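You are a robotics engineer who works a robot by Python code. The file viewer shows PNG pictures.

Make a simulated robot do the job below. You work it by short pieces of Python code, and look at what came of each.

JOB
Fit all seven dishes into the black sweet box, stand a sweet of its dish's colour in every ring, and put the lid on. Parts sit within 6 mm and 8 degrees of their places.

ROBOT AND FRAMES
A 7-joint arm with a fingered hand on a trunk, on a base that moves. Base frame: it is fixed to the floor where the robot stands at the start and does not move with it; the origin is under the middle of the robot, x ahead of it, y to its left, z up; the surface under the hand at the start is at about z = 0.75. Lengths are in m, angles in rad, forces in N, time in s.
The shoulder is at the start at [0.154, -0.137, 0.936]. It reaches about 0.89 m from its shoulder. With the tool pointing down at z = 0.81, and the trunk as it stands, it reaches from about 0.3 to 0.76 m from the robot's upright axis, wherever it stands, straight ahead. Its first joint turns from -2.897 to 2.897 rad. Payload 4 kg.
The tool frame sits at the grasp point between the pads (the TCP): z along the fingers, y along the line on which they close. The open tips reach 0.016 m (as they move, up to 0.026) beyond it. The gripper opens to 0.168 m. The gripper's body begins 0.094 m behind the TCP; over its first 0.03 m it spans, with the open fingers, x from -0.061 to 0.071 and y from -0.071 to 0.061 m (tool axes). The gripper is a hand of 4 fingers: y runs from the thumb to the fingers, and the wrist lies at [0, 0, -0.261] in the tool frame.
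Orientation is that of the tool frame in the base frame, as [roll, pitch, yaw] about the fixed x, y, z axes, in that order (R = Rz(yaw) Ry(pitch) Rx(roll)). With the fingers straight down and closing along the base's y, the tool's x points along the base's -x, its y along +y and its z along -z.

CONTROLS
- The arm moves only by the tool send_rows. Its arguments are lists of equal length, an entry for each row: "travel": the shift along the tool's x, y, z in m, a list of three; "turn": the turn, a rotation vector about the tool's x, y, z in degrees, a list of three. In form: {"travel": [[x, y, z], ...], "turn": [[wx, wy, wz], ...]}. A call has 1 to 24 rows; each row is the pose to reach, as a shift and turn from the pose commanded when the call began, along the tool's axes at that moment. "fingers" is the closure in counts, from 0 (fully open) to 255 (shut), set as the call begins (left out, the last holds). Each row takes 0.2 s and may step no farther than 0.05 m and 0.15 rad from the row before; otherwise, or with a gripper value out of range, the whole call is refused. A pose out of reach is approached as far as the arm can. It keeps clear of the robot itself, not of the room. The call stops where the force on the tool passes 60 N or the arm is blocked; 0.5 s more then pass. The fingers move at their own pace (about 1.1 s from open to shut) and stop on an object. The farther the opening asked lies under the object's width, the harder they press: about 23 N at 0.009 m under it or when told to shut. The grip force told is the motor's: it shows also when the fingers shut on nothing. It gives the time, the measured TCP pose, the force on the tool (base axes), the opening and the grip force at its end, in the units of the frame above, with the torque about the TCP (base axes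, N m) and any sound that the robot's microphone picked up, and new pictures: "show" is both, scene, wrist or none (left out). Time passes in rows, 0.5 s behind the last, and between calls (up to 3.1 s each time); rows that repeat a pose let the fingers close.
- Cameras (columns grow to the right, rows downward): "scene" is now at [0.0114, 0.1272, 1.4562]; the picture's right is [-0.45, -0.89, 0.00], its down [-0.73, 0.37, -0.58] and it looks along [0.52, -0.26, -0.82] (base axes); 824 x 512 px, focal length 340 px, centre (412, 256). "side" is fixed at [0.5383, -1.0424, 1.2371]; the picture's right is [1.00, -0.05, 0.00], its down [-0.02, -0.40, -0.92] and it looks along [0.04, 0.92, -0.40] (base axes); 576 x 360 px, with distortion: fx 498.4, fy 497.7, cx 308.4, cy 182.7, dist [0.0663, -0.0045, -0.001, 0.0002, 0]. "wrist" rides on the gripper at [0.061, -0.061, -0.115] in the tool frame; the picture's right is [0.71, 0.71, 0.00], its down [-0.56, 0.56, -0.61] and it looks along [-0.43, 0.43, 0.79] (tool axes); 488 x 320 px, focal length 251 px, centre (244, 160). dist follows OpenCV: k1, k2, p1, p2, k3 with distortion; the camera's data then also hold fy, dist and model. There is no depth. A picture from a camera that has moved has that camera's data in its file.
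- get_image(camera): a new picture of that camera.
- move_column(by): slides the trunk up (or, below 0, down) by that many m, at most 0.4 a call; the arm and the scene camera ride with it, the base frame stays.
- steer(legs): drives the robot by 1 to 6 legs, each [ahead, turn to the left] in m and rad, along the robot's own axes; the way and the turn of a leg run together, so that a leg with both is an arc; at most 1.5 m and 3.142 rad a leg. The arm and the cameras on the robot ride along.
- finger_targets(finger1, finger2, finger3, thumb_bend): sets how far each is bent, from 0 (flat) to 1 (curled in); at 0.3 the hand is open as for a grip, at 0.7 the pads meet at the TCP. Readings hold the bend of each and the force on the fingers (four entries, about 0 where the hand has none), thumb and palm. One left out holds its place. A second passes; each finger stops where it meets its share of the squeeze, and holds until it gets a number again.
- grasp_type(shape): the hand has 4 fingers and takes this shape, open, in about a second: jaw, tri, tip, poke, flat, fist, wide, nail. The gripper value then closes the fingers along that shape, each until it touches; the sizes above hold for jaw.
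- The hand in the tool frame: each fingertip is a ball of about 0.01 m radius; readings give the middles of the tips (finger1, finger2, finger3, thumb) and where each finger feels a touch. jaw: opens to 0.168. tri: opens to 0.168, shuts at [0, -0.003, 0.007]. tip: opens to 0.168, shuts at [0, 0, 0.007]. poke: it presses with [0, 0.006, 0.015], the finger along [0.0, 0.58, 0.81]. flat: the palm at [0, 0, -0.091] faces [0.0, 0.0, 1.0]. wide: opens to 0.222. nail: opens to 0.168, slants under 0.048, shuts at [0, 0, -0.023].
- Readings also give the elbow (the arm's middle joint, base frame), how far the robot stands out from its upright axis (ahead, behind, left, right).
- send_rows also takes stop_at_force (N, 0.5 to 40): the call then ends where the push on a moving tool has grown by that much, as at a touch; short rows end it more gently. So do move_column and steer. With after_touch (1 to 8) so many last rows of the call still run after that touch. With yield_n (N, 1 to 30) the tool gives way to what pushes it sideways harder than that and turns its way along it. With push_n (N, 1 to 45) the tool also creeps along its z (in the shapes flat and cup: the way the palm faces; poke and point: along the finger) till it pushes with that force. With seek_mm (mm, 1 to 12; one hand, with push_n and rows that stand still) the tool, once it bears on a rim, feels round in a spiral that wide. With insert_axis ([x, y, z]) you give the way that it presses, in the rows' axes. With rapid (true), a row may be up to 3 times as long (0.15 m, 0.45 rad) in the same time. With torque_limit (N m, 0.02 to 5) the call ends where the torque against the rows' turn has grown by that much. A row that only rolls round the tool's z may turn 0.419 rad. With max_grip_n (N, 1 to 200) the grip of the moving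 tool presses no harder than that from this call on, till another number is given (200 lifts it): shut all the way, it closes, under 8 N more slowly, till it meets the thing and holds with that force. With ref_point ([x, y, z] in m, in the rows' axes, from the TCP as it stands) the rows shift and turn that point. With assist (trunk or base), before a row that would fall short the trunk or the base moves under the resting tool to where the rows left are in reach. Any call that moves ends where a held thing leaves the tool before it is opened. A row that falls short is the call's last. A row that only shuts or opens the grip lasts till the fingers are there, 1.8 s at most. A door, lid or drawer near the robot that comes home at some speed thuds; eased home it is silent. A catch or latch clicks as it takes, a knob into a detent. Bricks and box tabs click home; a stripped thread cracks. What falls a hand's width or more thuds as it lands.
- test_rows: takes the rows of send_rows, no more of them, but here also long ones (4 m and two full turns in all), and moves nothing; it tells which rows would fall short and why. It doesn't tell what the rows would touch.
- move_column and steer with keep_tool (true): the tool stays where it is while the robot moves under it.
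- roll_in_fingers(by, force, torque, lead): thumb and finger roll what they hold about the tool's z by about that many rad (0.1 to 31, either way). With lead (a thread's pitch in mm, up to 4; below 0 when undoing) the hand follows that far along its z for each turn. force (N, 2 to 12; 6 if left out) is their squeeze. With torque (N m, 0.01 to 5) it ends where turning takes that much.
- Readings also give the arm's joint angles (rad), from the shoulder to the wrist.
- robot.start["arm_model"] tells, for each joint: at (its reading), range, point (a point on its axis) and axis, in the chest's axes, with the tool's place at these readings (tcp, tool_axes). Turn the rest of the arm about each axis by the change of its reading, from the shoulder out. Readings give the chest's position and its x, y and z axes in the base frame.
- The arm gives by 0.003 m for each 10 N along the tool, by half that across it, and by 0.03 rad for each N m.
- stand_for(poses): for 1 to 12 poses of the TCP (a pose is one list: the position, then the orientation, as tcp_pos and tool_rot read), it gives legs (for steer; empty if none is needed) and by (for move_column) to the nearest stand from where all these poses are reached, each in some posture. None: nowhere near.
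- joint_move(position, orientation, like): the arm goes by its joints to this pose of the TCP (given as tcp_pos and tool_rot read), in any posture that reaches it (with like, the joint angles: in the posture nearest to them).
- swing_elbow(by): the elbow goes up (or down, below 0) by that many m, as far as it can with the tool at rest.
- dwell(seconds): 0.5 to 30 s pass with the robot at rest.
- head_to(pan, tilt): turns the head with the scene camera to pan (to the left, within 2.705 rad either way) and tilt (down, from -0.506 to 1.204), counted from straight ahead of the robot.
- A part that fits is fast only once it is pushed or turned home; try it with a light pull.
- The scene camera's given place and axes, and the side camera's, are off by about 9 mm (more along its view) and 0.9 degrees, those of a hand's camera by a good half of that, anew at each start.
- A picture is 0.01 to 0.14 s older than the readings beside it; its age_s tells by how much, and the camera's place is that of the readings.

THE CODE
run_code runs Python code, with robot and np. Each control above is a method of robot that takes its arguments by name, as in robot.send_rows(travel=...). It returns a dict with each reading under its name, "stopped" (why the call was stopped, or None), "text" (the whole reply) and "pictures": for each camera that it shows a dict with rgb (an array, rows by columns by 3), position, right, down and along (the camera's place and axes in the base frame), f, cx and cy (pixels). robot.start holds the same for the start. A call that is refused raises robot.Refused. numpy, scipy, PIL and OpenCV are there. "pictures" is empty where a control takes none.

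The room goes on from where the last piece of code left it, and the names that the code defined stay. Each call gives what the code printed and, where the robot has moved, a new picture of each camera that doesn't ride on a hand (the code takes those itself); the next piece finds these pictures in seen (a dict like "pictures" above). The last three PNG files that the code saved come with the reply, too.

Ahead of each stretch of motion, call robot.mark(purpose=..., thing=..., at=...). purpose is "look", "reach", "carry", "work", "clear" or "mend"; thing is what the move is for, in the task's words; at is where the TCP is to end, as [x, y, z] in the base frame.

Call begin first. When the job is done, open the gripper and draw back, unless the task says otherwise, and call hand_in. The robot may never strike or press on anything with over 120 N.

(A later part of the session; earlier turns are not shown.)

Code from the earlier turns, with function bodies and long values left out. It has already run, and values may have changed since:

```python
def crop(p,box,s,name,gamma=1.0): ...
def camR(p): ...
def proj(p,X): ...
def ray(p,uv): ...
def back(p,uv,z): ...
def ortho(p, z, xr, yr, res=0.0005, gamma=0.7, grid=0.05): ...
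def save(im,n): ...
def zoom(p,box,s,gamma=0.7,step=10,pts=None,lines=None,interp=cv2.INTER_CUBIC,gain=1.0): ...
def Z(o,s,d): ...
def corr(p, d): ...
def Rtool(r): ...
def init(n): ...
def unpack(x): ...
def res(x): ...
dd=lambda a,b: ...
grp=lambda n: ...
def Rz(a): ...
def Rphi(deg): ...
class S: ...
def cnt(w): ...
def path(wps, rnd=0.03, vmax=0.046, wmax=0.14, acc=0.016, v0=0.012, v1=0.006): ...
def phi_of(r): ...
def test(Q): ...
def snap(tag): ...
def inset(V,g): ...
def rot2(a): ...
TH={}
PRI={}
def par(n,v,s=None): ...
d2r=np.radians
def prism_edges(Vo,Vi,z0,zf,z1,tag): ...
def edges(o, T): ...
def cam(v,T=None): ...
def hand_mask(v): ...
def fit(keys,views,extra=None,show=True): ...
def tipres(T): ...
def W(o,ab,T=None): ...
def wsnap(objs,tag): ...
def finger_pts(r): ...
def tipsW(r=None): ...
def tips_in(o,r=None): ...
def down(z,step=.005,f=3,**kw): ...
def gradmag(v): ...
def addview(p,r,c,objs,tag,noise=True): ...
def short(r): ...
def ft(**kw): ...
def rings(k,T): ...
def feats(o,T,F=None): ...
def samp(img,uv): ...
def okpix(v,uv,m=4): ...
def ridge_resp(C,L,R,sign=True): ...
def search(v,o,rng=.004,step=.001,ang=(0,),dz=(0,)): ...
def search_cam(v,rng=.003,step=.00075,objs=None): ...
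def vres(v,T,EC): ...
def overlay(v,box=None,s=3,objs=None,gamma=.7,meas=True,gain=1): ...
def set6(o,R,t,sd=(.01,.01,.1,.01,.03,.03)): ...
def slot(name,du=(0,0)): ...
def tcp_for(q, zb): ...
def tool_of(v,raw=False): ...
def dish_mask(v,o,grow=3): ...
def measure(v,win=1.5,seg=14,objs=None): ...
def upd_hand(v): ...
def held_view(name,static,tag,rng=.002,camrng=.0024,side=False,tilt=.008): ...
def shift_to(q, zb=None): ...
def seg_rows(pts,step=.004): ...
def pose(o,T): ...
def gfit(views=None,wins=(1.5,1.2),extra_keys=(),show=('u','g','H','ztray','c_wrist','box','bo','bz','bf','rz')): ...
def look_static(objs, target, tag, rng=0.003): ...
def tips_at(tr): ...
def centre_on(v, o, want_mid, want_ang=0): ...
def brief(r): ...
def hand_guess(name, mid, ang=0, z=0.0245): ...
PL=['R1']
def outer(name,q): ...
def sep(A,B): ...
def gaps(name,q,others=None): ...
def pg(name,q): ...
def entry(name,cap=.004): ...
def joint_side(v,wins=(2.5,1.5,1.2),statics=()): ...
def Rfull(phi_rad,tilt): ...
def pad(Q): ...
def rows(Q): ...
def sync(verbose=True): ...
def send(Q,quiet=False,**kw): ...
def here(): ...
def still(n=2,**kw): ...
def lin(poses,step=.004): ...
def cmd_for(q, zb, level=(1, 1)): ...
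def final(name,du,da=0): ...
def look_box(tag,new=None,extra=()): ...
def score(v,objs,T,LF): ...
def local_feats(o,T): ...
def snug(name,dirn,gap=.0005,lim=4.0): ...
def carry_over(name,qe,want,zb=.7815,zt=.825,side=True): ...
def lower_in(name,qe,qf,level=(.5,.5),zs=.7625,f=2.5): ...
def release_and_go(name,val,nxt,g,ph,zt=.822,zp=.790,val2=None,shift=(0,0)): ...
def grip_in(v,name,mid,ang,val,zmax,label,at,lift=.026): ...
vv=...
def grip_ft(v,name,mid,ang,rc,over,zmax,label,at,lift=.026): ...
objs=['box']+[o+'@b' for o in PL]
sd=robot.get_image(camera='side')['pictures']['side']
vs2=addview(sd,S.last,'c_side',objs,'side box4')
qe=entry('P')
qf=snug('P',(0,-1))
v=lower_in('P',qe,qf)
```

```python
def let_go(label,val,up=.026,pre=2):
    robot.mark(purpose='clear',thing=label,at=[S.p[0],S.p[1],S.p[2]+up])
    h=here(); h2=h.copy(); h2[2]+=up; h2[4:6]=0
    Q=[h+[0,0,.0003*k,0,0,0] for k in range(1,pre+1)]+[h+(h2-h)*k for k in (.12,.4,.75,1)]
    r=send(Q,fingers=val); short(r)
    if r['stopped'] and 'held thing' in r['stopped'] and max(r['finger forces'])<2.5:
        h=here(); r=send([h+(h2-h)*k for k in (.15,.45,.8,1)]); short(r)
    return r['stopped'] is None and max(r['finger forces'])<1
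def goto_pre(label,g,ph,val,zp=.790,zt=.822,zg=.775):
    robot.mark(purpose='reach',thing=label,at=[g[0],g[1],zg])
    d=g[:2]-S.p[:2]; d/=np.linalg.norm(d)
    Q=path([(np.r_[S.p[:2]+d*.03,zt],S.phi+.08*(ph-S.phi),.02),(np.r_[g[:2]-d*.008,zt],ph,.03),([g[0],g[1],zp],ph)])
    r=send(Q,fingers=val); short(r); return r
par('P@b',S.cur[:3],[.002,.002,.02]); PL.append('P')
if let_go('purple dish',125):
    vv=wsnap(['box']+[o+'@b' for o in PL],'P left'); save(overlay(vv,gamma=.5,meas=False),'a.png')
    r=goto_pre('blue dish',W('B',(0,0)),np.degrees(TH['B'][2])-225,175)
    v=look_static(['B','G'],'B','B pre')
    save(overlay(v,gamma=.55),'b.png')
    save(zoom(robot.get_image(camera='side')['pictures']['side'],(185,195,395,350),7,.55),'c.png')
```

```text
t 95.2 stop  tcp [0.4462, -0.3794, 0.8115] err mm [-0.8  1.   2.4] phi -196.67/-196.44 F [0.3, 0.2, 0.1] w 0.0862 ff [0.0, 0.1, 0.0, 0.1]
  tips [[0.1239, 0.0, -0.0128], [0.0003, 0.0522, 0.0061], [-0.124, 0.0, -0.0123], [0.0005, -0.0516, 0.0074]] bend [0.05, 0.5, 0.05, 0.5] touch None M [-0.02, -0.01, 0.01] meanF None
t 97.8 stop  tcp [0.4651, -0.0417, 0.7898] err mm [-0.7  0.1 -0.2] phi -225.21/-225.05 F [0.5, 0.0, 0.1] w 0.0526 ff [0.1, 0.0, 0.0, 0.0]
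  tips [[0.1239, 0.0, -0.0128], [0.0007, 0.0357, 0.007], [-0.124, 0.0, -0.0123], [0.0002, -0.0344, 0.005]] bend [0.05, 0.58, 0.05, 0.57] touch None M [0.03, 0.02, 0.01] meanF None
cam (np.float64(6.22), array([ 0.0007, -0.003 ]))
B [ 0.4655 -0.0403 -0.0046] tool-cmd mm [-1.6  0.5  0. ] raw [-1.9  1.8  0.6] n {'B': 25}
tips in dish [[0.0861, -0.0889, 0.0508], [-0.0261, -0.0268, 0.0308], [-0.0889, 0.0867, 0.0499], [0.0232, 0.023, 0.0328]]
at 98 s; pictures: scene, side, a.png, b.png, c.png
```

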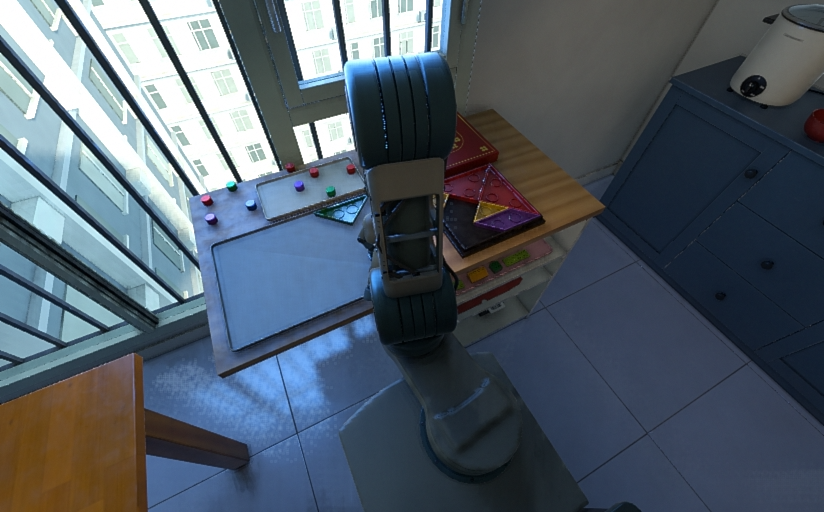

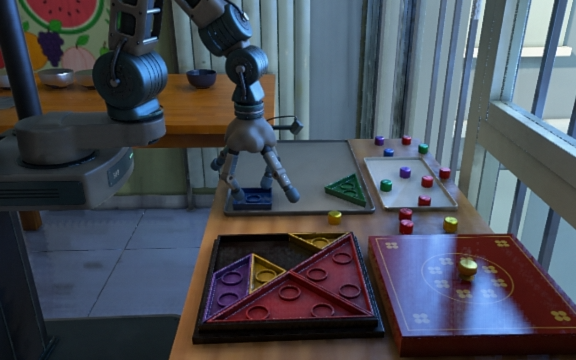

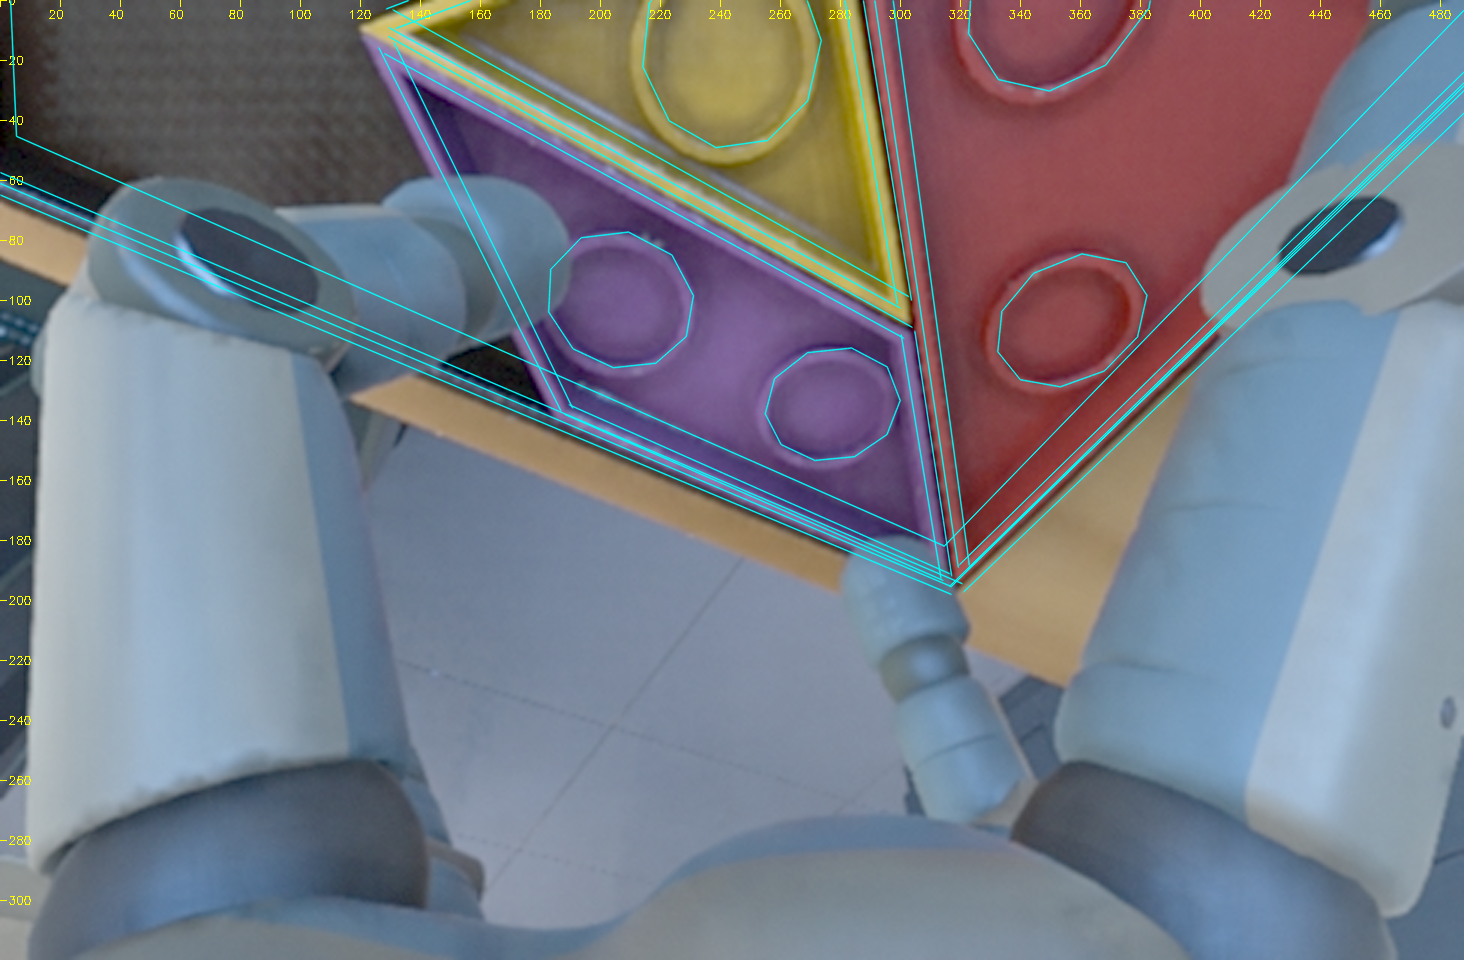

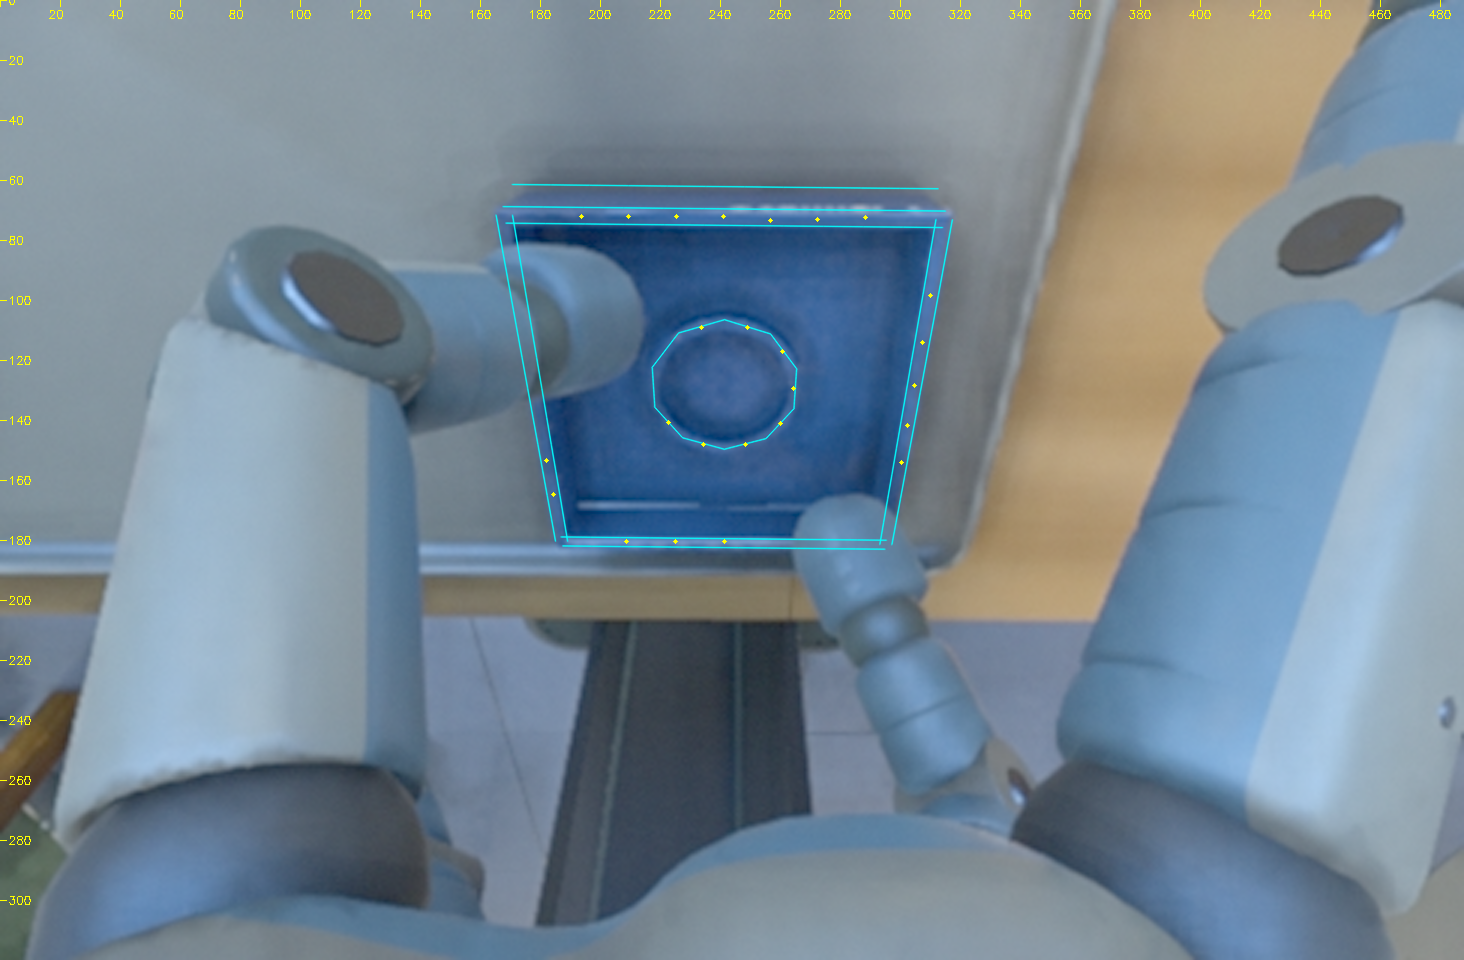

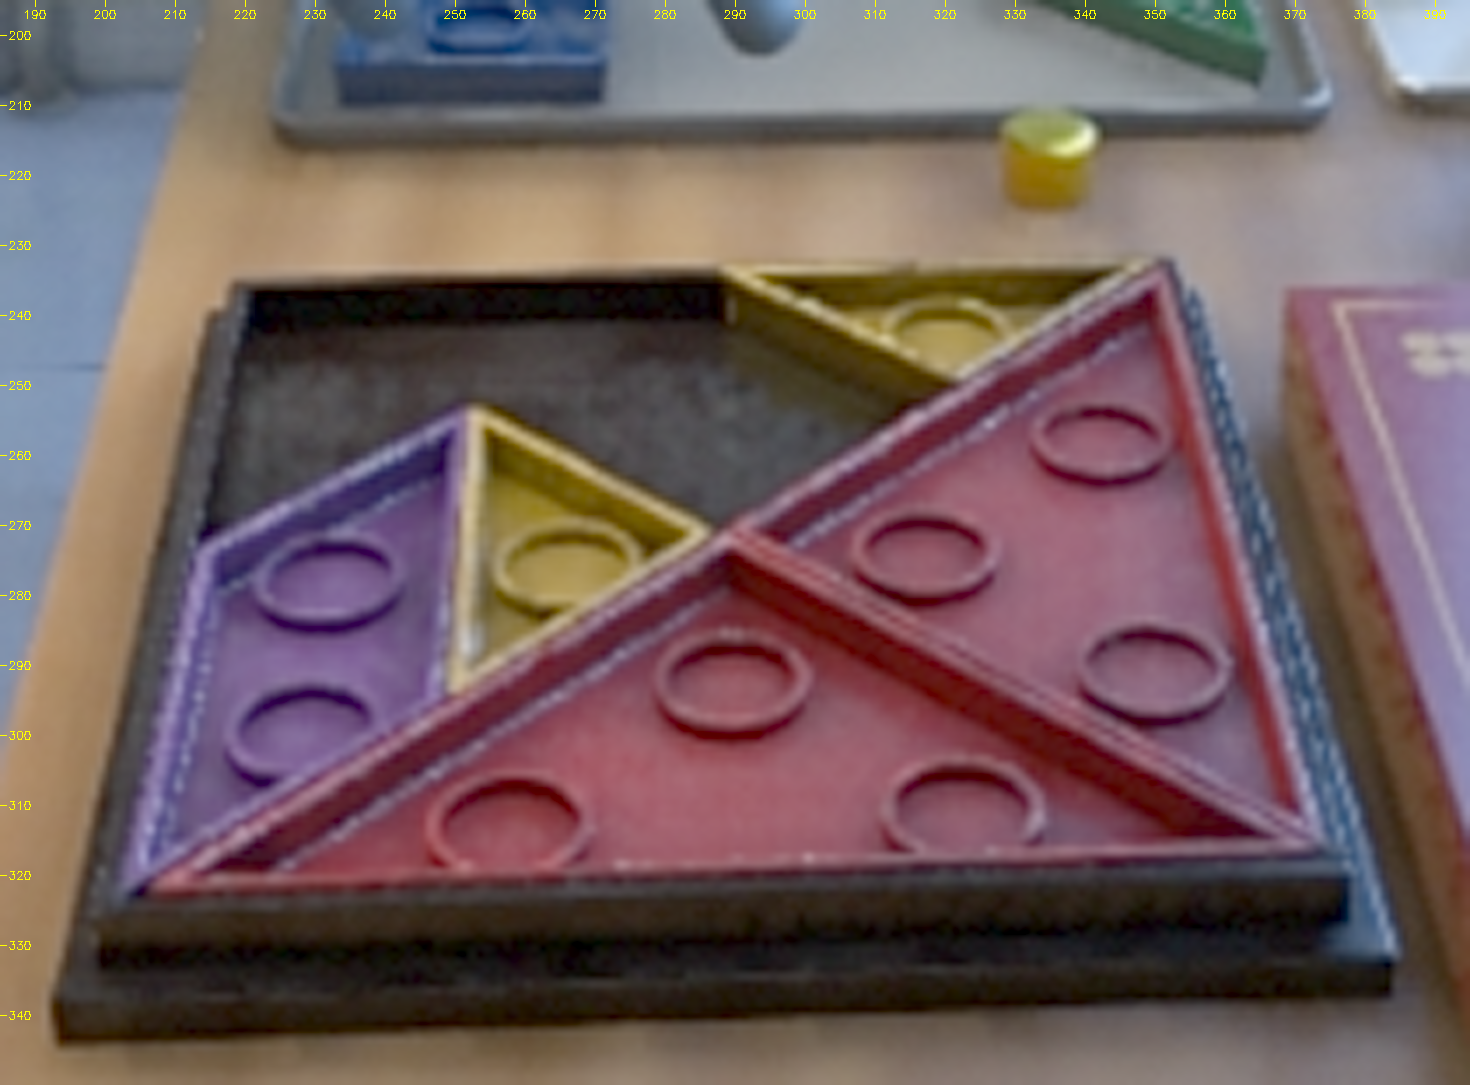

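```python
sl=slot('B')
zh=grip_ft(v,'B',(0,0),45,.042,(.009,.003),.7775,'blue dish',[sl[0],sl[1],.785])
print(zh)
if zh:
    hand_guess('B',(0,0),225,.024)
    v=held_view('B',[],'B lifted',rng=.0025,camrng=0); vs=joint_side(v)
    save(overlay(v,gamma=.55),'a.png'); save(overlay(vs,(200,110,350,215),9,gamma=.55),'b.png')
```

```text
shift mm [1.5 1.9] deg -0.32
t 99.5 stop stopped in row 6: the force on the tool changed by as much a tcp [0.4662, -0.0411, 0.7762] err mm [-1.3 -1.5  0.7] phi -225.09/-225.04 F [0.1, 0.4, 1.1] w 0.0534 ff [0.0, 1.0, 0.0, 0.0]
  tips [[0.1239, 0.0, -0.0128], [-0.0001, 0.0349, 0.0068], [-0.124, 0.0, -0.0123], [-0.0001, -0.0367, 0.0053]] bend [0.05, 0.58, 0.05, 0.57] touch [None, [-0.0017, 0.0363, 0.0181], None, None] M [-0.04, 0.04, -0.02] meanF None
t 100.6 stop  tcp [0.4674, -0.0402, 0.7772] err mm [-0.1 -0.6  1.7] phi -225.21/-225.04 F [-0.1, -0.8, 1.8] w 0.1183 ff [0.0, 13.4, 0.0, 15.4]
  tips [[0.1239, 0.0, -0.0128], [-0.0007, 0.0356, 0.0045], [-0.124, 0.0, -0.0123], [0.0004, -0.0468, 0.0074]] bend [0.05, 0.58, 0.05, 0.53] touch [None, [-0.0001, 0.0443, 0.0079], None, [0.0004, -0.0544, 0.0112]] M [0.11, -0.12, -0.01] meanF [-0.16, -0.09, 0.88]
t 101.9 stop  tcp [0.4652, -0.0393, 0.8017] err mm [-2.3  0.3  0.2] phi -225.21/-225.04 F [-1.1, 0.9, -0.7] w 0.119 ff [0.0, 14.3, 0.0, 14.9]
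  tips [[0.1239, 0.0, -0.0128], [0.0001, 0.0346, 0.0038], [-0.124, 0.0, -0.0123], [0.0005, -0.0466, 0.008]] bend [0.05, 0.59, 0.05, 0.53] touch [None, [0.0, 0.0426, 0.0076], None, [0.0007, -0.0554, 0.0109]] M [0.01, 0.01, -0.02] meanF None
0.02546983700220412
held (np.float64(5.76), array([0.    , 0.0017, 0.    , 0.    , 0.    , 0.    ]))
dish [ 0.4686 -0.0323  0.779 ] yaw,tilt [-0.93 -0.01 -0.3 ] in hand [-0.0006 -0.0068  0.0242] tool-cmd mm [-3.5  2.   1.6] raw [-3.5  2.   1.6] n {'B@h14': 32}
joint dish [ 0.4685 -0.0327  0.778 ] yaw,tilt [-0.96  0.18 -0.26] in hand [-0.0006 -0.0068  0.0243] tool-cmd mm [-3.5  1.6  0.8] n {'B@h14': 33} 2
at 102 s; pictures: scene, side, a.png, b.png
```

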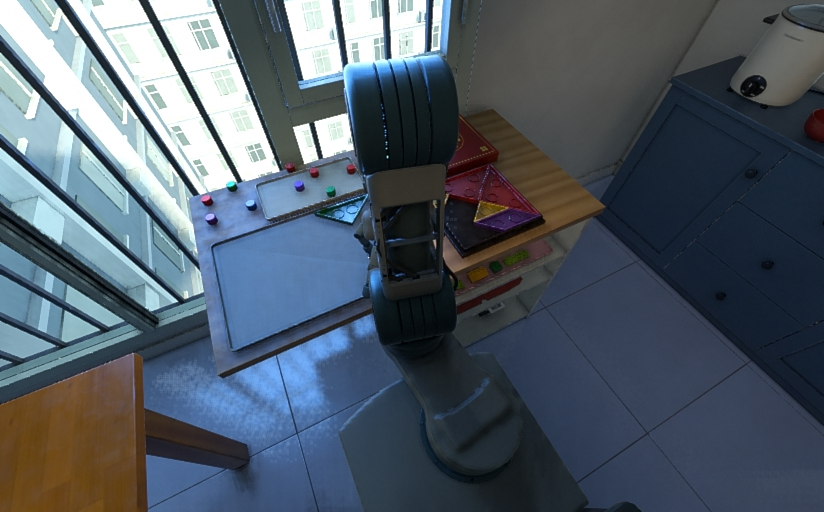

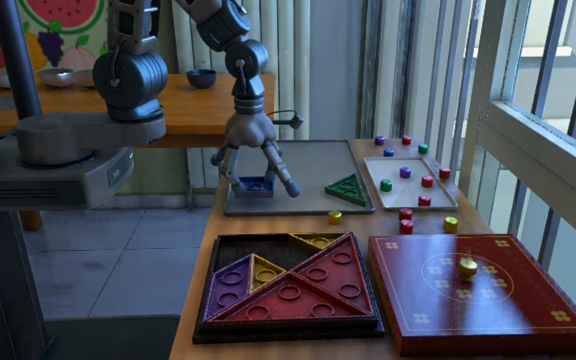

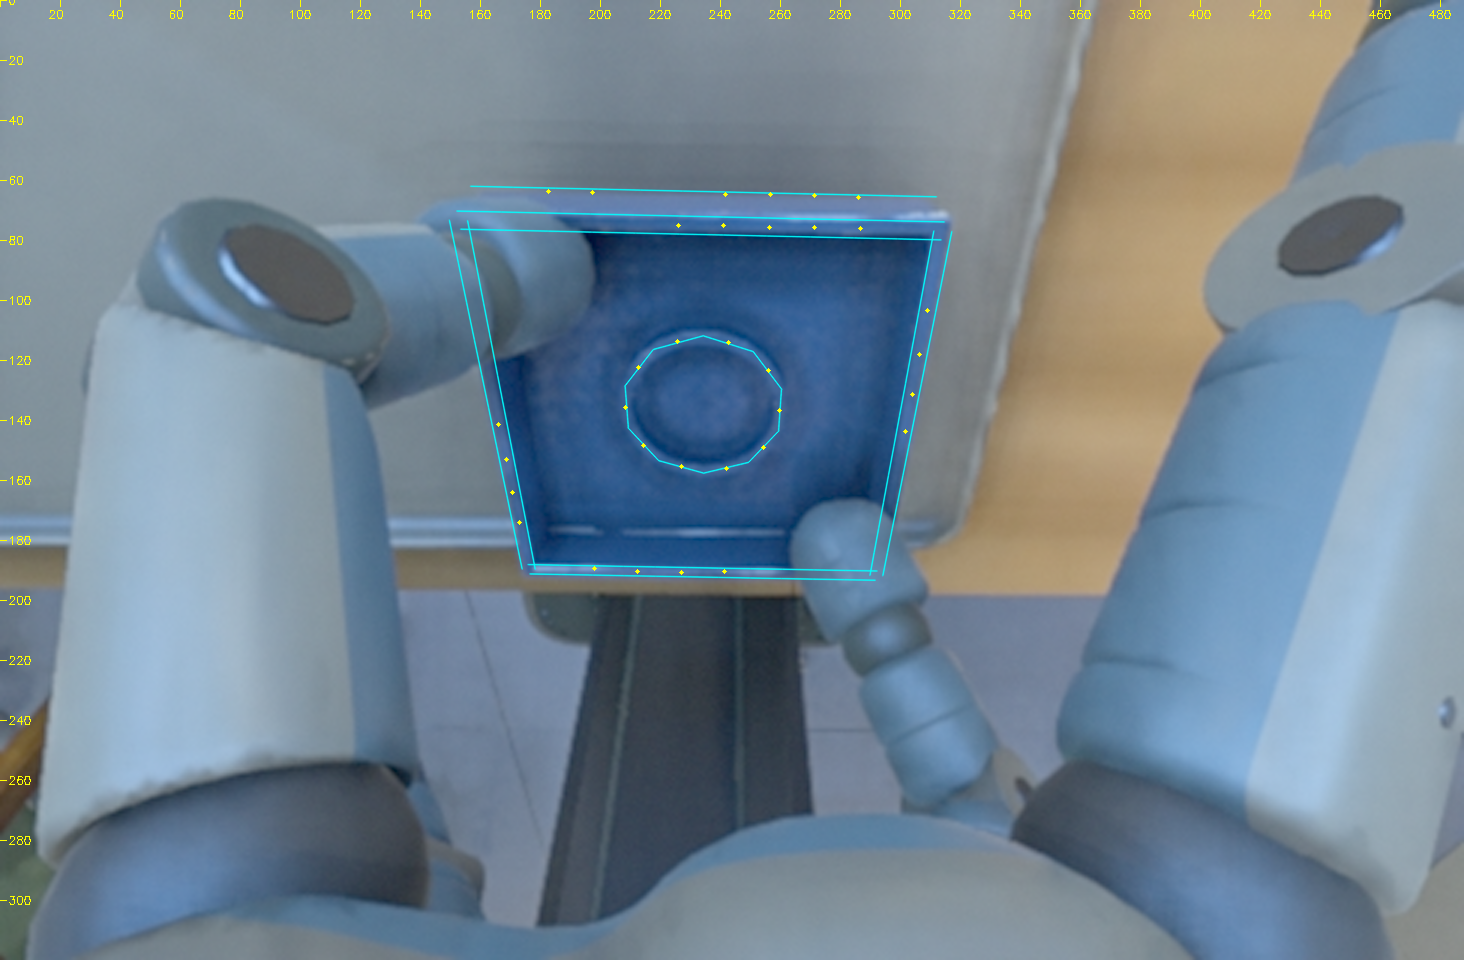

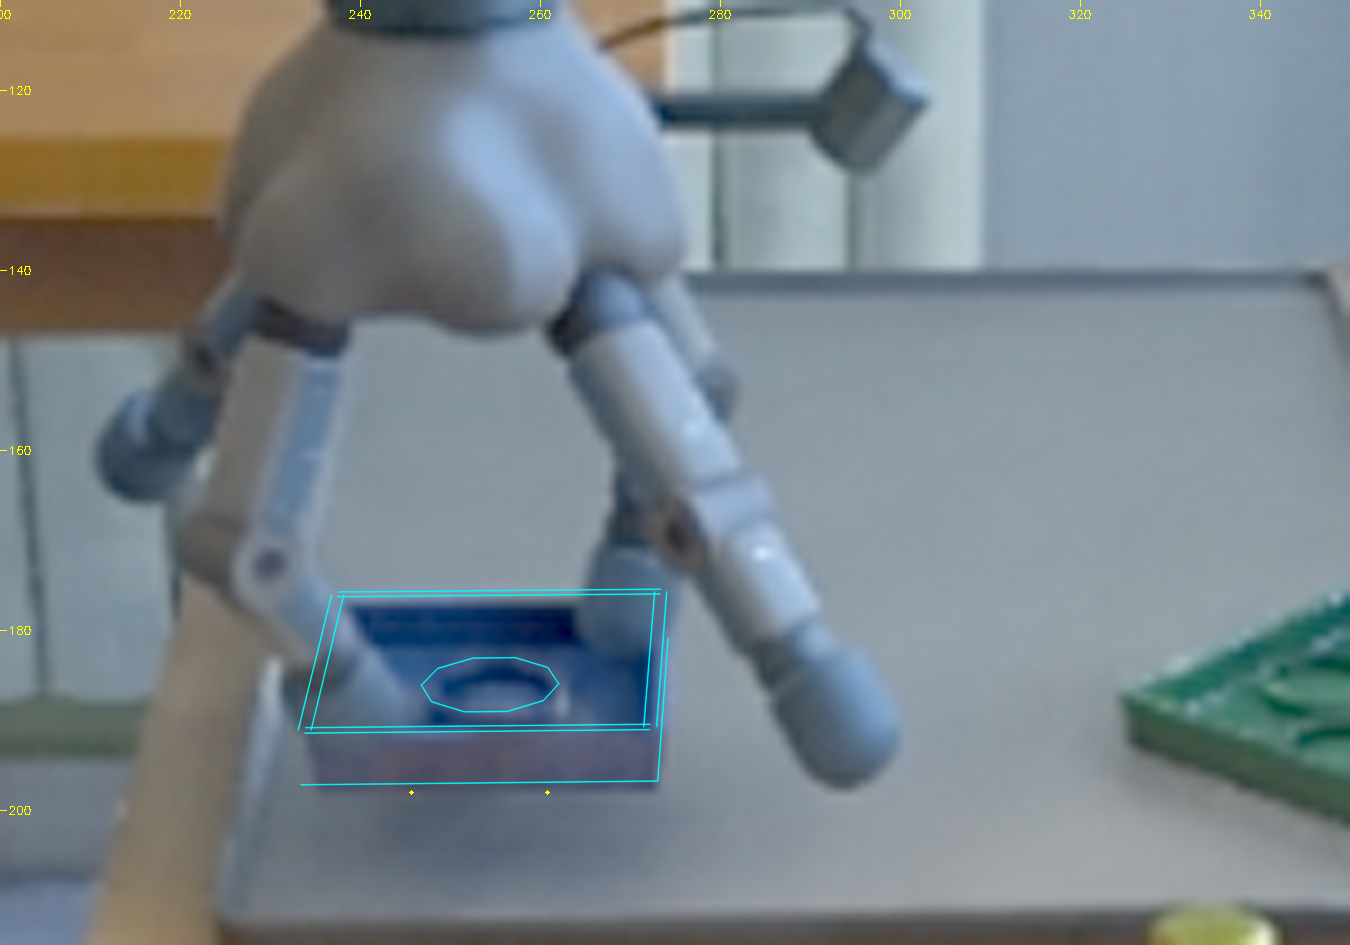

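```python
def refine_box(vv,new,tag):
    objs=['box']+[o+'@b' for o in PL]; vv['objs']=objs
    PRI[vv['n']]=(np.zeros(6),np.array([.0009]*3+[.0015]*3)); vv['skip']=(3,)
    print(search_cam(vv,.003,.00075))
    sd=robot.get_image(camera='side')['pictures']['side']; vs2=addview(sd,S.last,'c_side',objs,'side '+tag); vs2['skip']=(1,3)
    for o in objs: PRI[o]=(TH[o].copy(),np.array([.0005,.0005,.003])*(4 if o==new else 1))
    for wn in (2.5,1.5,1.2):
        measure(vv,wn); measure(vs2,wn); fit([vv['n']]+objs,[vv,vs2],show=False)
    for o in objs: print(o,TH[o],len(vv['A'].get(o,[[]])[0]),len(vs2['A'].get(o,[[]])[0]),((TH[o]-slot(o[:-2]))*[1000,1000,57.3]).round(1) if '@b' in o else '')
    for o in PL: print(o,end=' '); pg(o,TH[o+'@b'])
    return vs2
refine_box(vv,'P@b','box5')
qe=entry('B'); qf=snug('B',(1,-1))
robot.mark(purpose='carry',thing='blue dish',at=[qe[0],qe[1],.785])
v=carry_over('B',qe,-180,zb=.7795)
```

```text
(np.float64(6.6), array([ 0.0015, -0.    ]))
box [ 0.5375 -0.3454  0.0099] 10 73 
R1@b [ 0.5392 -0.4674  0.0041] 31 22 [ 0.5 -1.6 -0.3]
R2@b [ 0.6582 -0.3448  1.5844] 0 20 [ 0.3 -0.6  0.2]
Y2@b [ 0.5969 -0.2238 -3.1379] 0 7 [   0.4    0.7 -360.4]
Y1@b [ 0.4768 -0.3491 -1.5631] 21 7 [-0.5 -3.1 -0.1]
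P@b [ 0.4473 -0.3787  1.5624] 37 12 [-0.3 -2.4 -1.1]
R1 gaps mm {'far': np.float64(2.6), 'near': np.float64(3.5), 'right': np.float64(-1.1), 'R2': np.float64(1.6), 'Y1': np.float64(1.5), 'P': np.float64(1.8)}
R2 gaps mm {'far': np.float64(0.5), 'left': np.float64(3.7), 'right': np.float64(2.4), 'R1': np.float64(1.6), 'Y2': np.float64(2.1), 'Y1': np.float64(3.9)}
Y2 gaps mm {'far': np.float64(2.7), 'left': np.float64(0.2), 'R2': np.float64(2.1)}
Y1 gaps mm {'R1': np.float64(1.5), 'R2': np.float64(3.9), 'P': np.float64(0.1)}
P gaps mm {'near': np.float64(-0.7), 'right': np.float64(1.2), 'R1': np.float64(1.8), 'Y1': np.float64(0.1)}
entry offset [-1.27 -0.79 -0.09]
gaps mm {'left': np.float64(2.4), 'R1': np.float64(4.1), 'R2': np.float64(2.8), 'Y2': np.float64(3.7), 'Y1': np.float64(2.8), 'P': np.float64(3.3)}
final offset [ 1.26 -1.7   0.37]
gaps mm {'left': np.float64(3.4), 'R1': np.float64(2.5), 'R2': np.float64(0.5), 'Y2': np.float64(2.4), 'Y1': np.float64(3.8), 'P': np.float64(4.2)}
10 [ 0.5365 -0.2928  0.8038] -178.85967902946695
t 104.4 stop  tcp [0.5366, -0.2927, 0.8038] err mm [0.1 0.1 0. ] phi -178.80/-178.86 F [0.3, 0.1, -0.8] w 0.1191 ff [0.0, 14.3, 0.0, 15.0]
  tips [[0.1239, 0.0, -0.0128], [0.0001, 0.0346, 0.0038], [-0.124, 0.0, -0.0123], [0.0005, -0.0466, 0.008]] bend [0.05, 0.59, 0.05, 0.53] touch [None, [0.0003, 0.043, 0.0084], None, [0.0001, -0.0563, 0.0103]] M [-0.02, -0.03, -0.02] meanF None
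cam (np.float64(5.46), array([ 0.0018, -0.0005]))
held (np.float64(6.9), array([0.0007, 0.0007, 0.0175, 0.    , 0.    , 0.    ]))
dish [ 0.5368 -0.2846  0.7814] yaw,tilt [46.09 -0.05 -0.32] in hand [ 0.0003 -0.0078  0.0231] tool-cmd mm [0.1 0.5 0.8] raw [-1.7  0.9  1. ] n {'R1@b': 13, 'P@b': 33, 'B@h15': 28, 'R2@b': 23, 'box': 17, 'Y1@b': 7, 'Y2@b': 14}
joint dish [ 0.5365 -0.2849  0.781 ] yaw,tilt [45.98  0.04 -0.12] in hand [ 0.0002 -0.0077  0.0234] tool-cmd mm [-0.1  0.3  0.7] n {'R1@b': 13, 'P@b': 33, 'B@h15': 28, 'R2@b': 23, 'box': 11, 'Y1@b': 7, 'Y2@b': 14} 7
gaps mm {'left': np.float64(1.4), 'R1': np.float64(4.5), 'R2': np.float64(2.9), 'Y2': np.float64(2.0), 'Y1': np.float64(3.9), 'P': np.float64(4.4)}
off entry 0.4645565924003563 [0.867  1.0715]
at 104 s; pictures: scene, side, a.png, b.png
```

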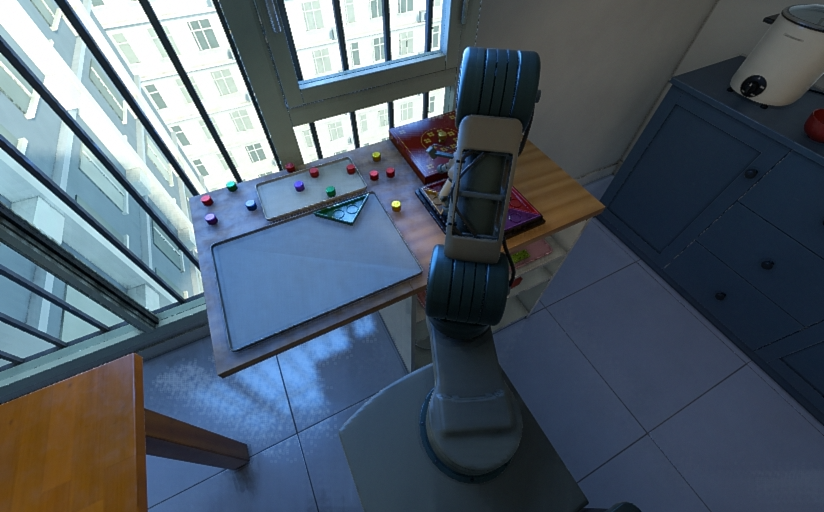

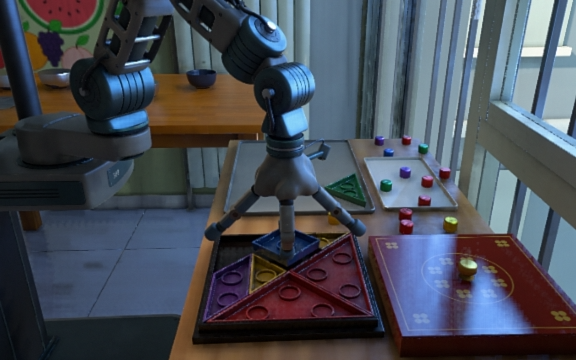

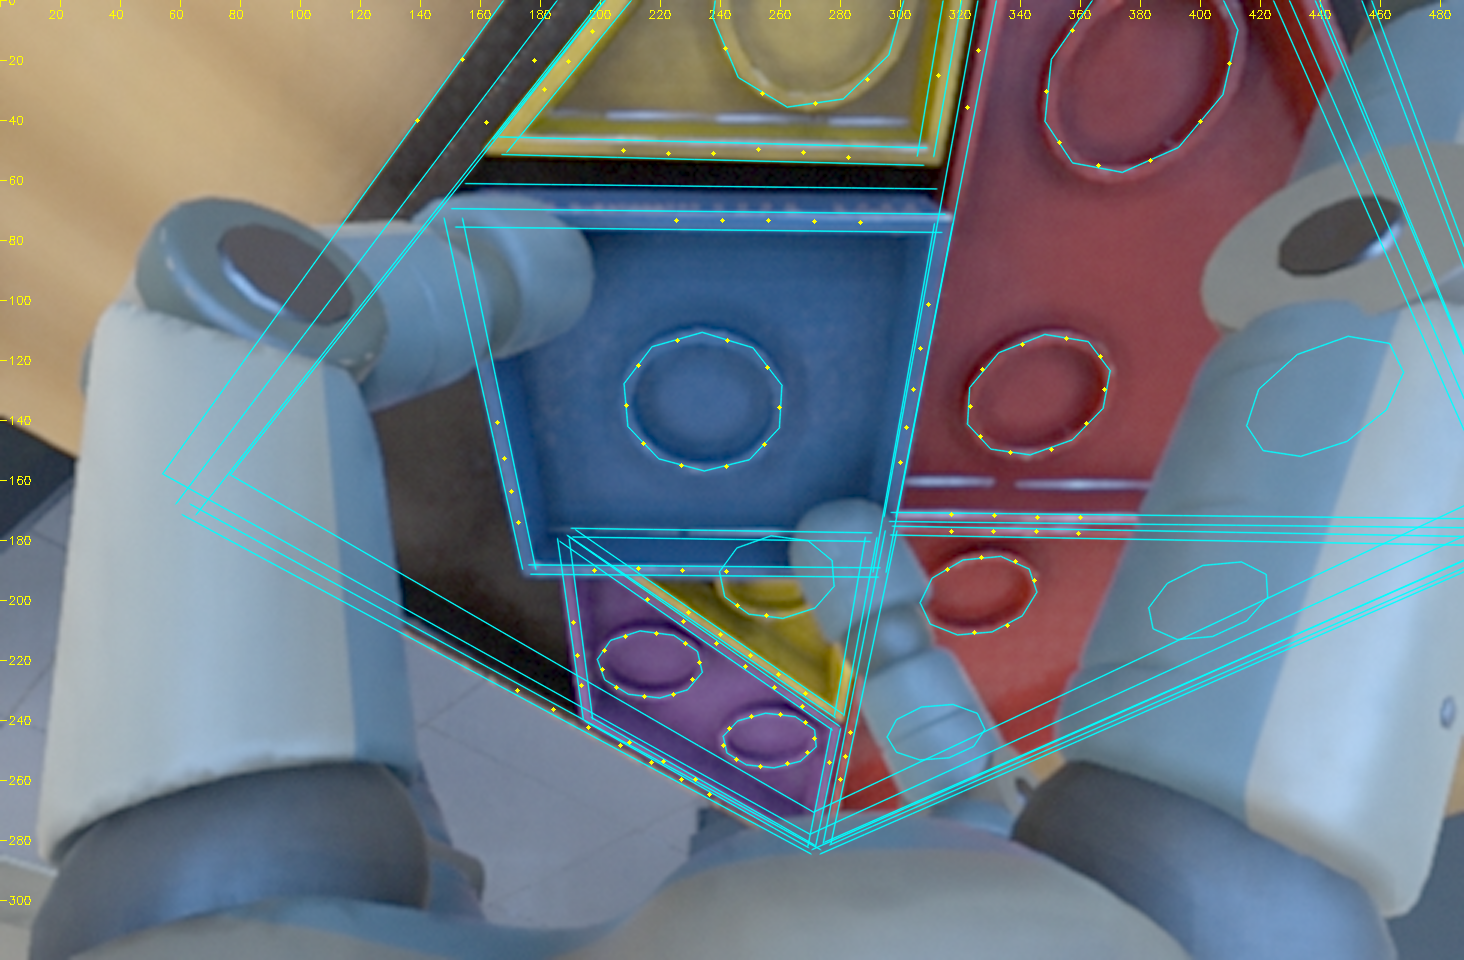

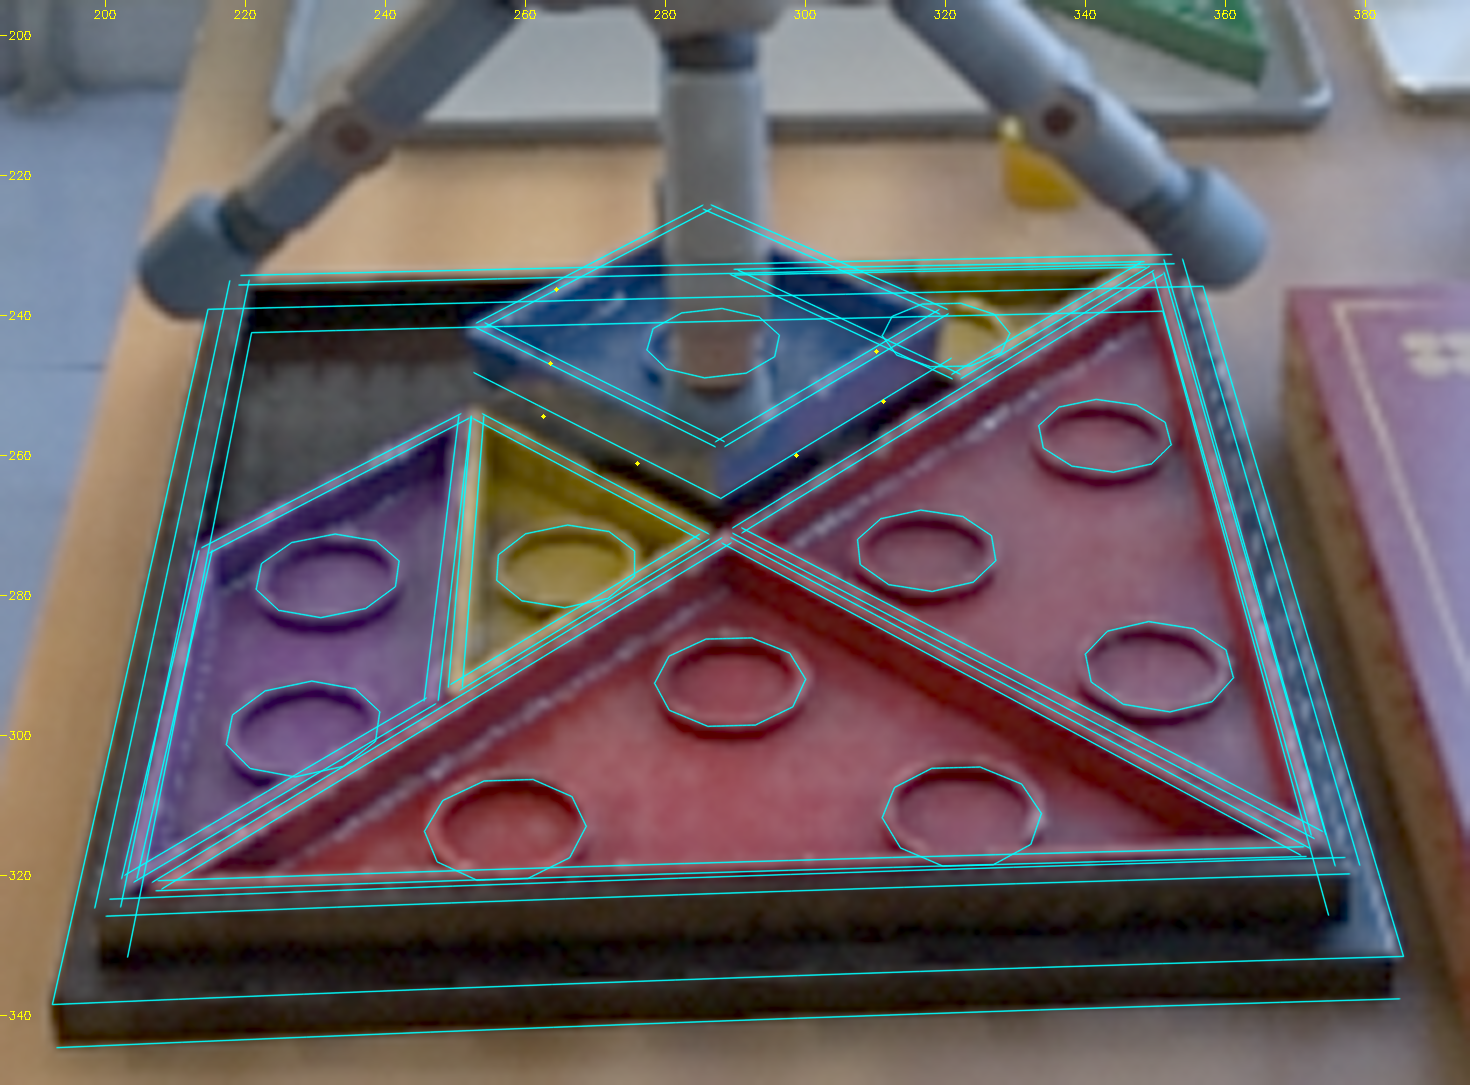

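```python
qf[2]=d2r(45.7)
v=lower_in('B',qe,qf)
```

```text
t 106.7 stop stopped in row 9: the force on the tool changed by as much a tcp [0.5387, -0.296, 0.7854] err mm [ 0.8 -0.9  0.5] phi -179.43/-179.14 F [-0.4, -0.7, 0.0] w 0.119 ff [0.0, 14.4, 0.0, 16.4]
  tips [[0.1239, 0.0, -0.0128], [-0.0004, 0.0337, 0.0035], [-0.124, 0.0, -0.0123], [0.0001, -0.0483, 0.008]] bend [0.05, 0.59, 0.05, 0.53] touch [None, [0.0001, 0.0418, 0.0085], None, [-0.0001, -0.0564, 0.0116]] M [0.07, -0.01, 0.06] meanF None
cam (np.float64(4.52), array([ 0.0018, -0.0009]))
held (np.float64(7.0), array([0.    , 0.0003, 0.    , 0.    , 0.    , 0.    ]))
dish [ 0.5378 -0.2868  0.7632] yaw,tilt [45.74  0.29  0.16] in hand [ 0.0001 -0.0079  0.0233] tool-cmd mm [-0.1  0.6  1.6] raw [-2.3  0.8  2.1] n {'R1@b': 11, 'P@b': 30, 'B@h16': 35, 'R2@b': 21, 'box': 7, 'Y1@b': 13, 'Y2@b': 6}
gaps mm {'left': np.float64(3.3), 'R1': np.float64(2.6), 'R2': np.float64(0.8), 'Y2': np.float64(2.6), 'Y1': np.float64(3.6), 'P': np.float64(4.1)}
off final mm [-0.4  0.1]
at 107 s; pictures: scene, side, a.png, b.png
```

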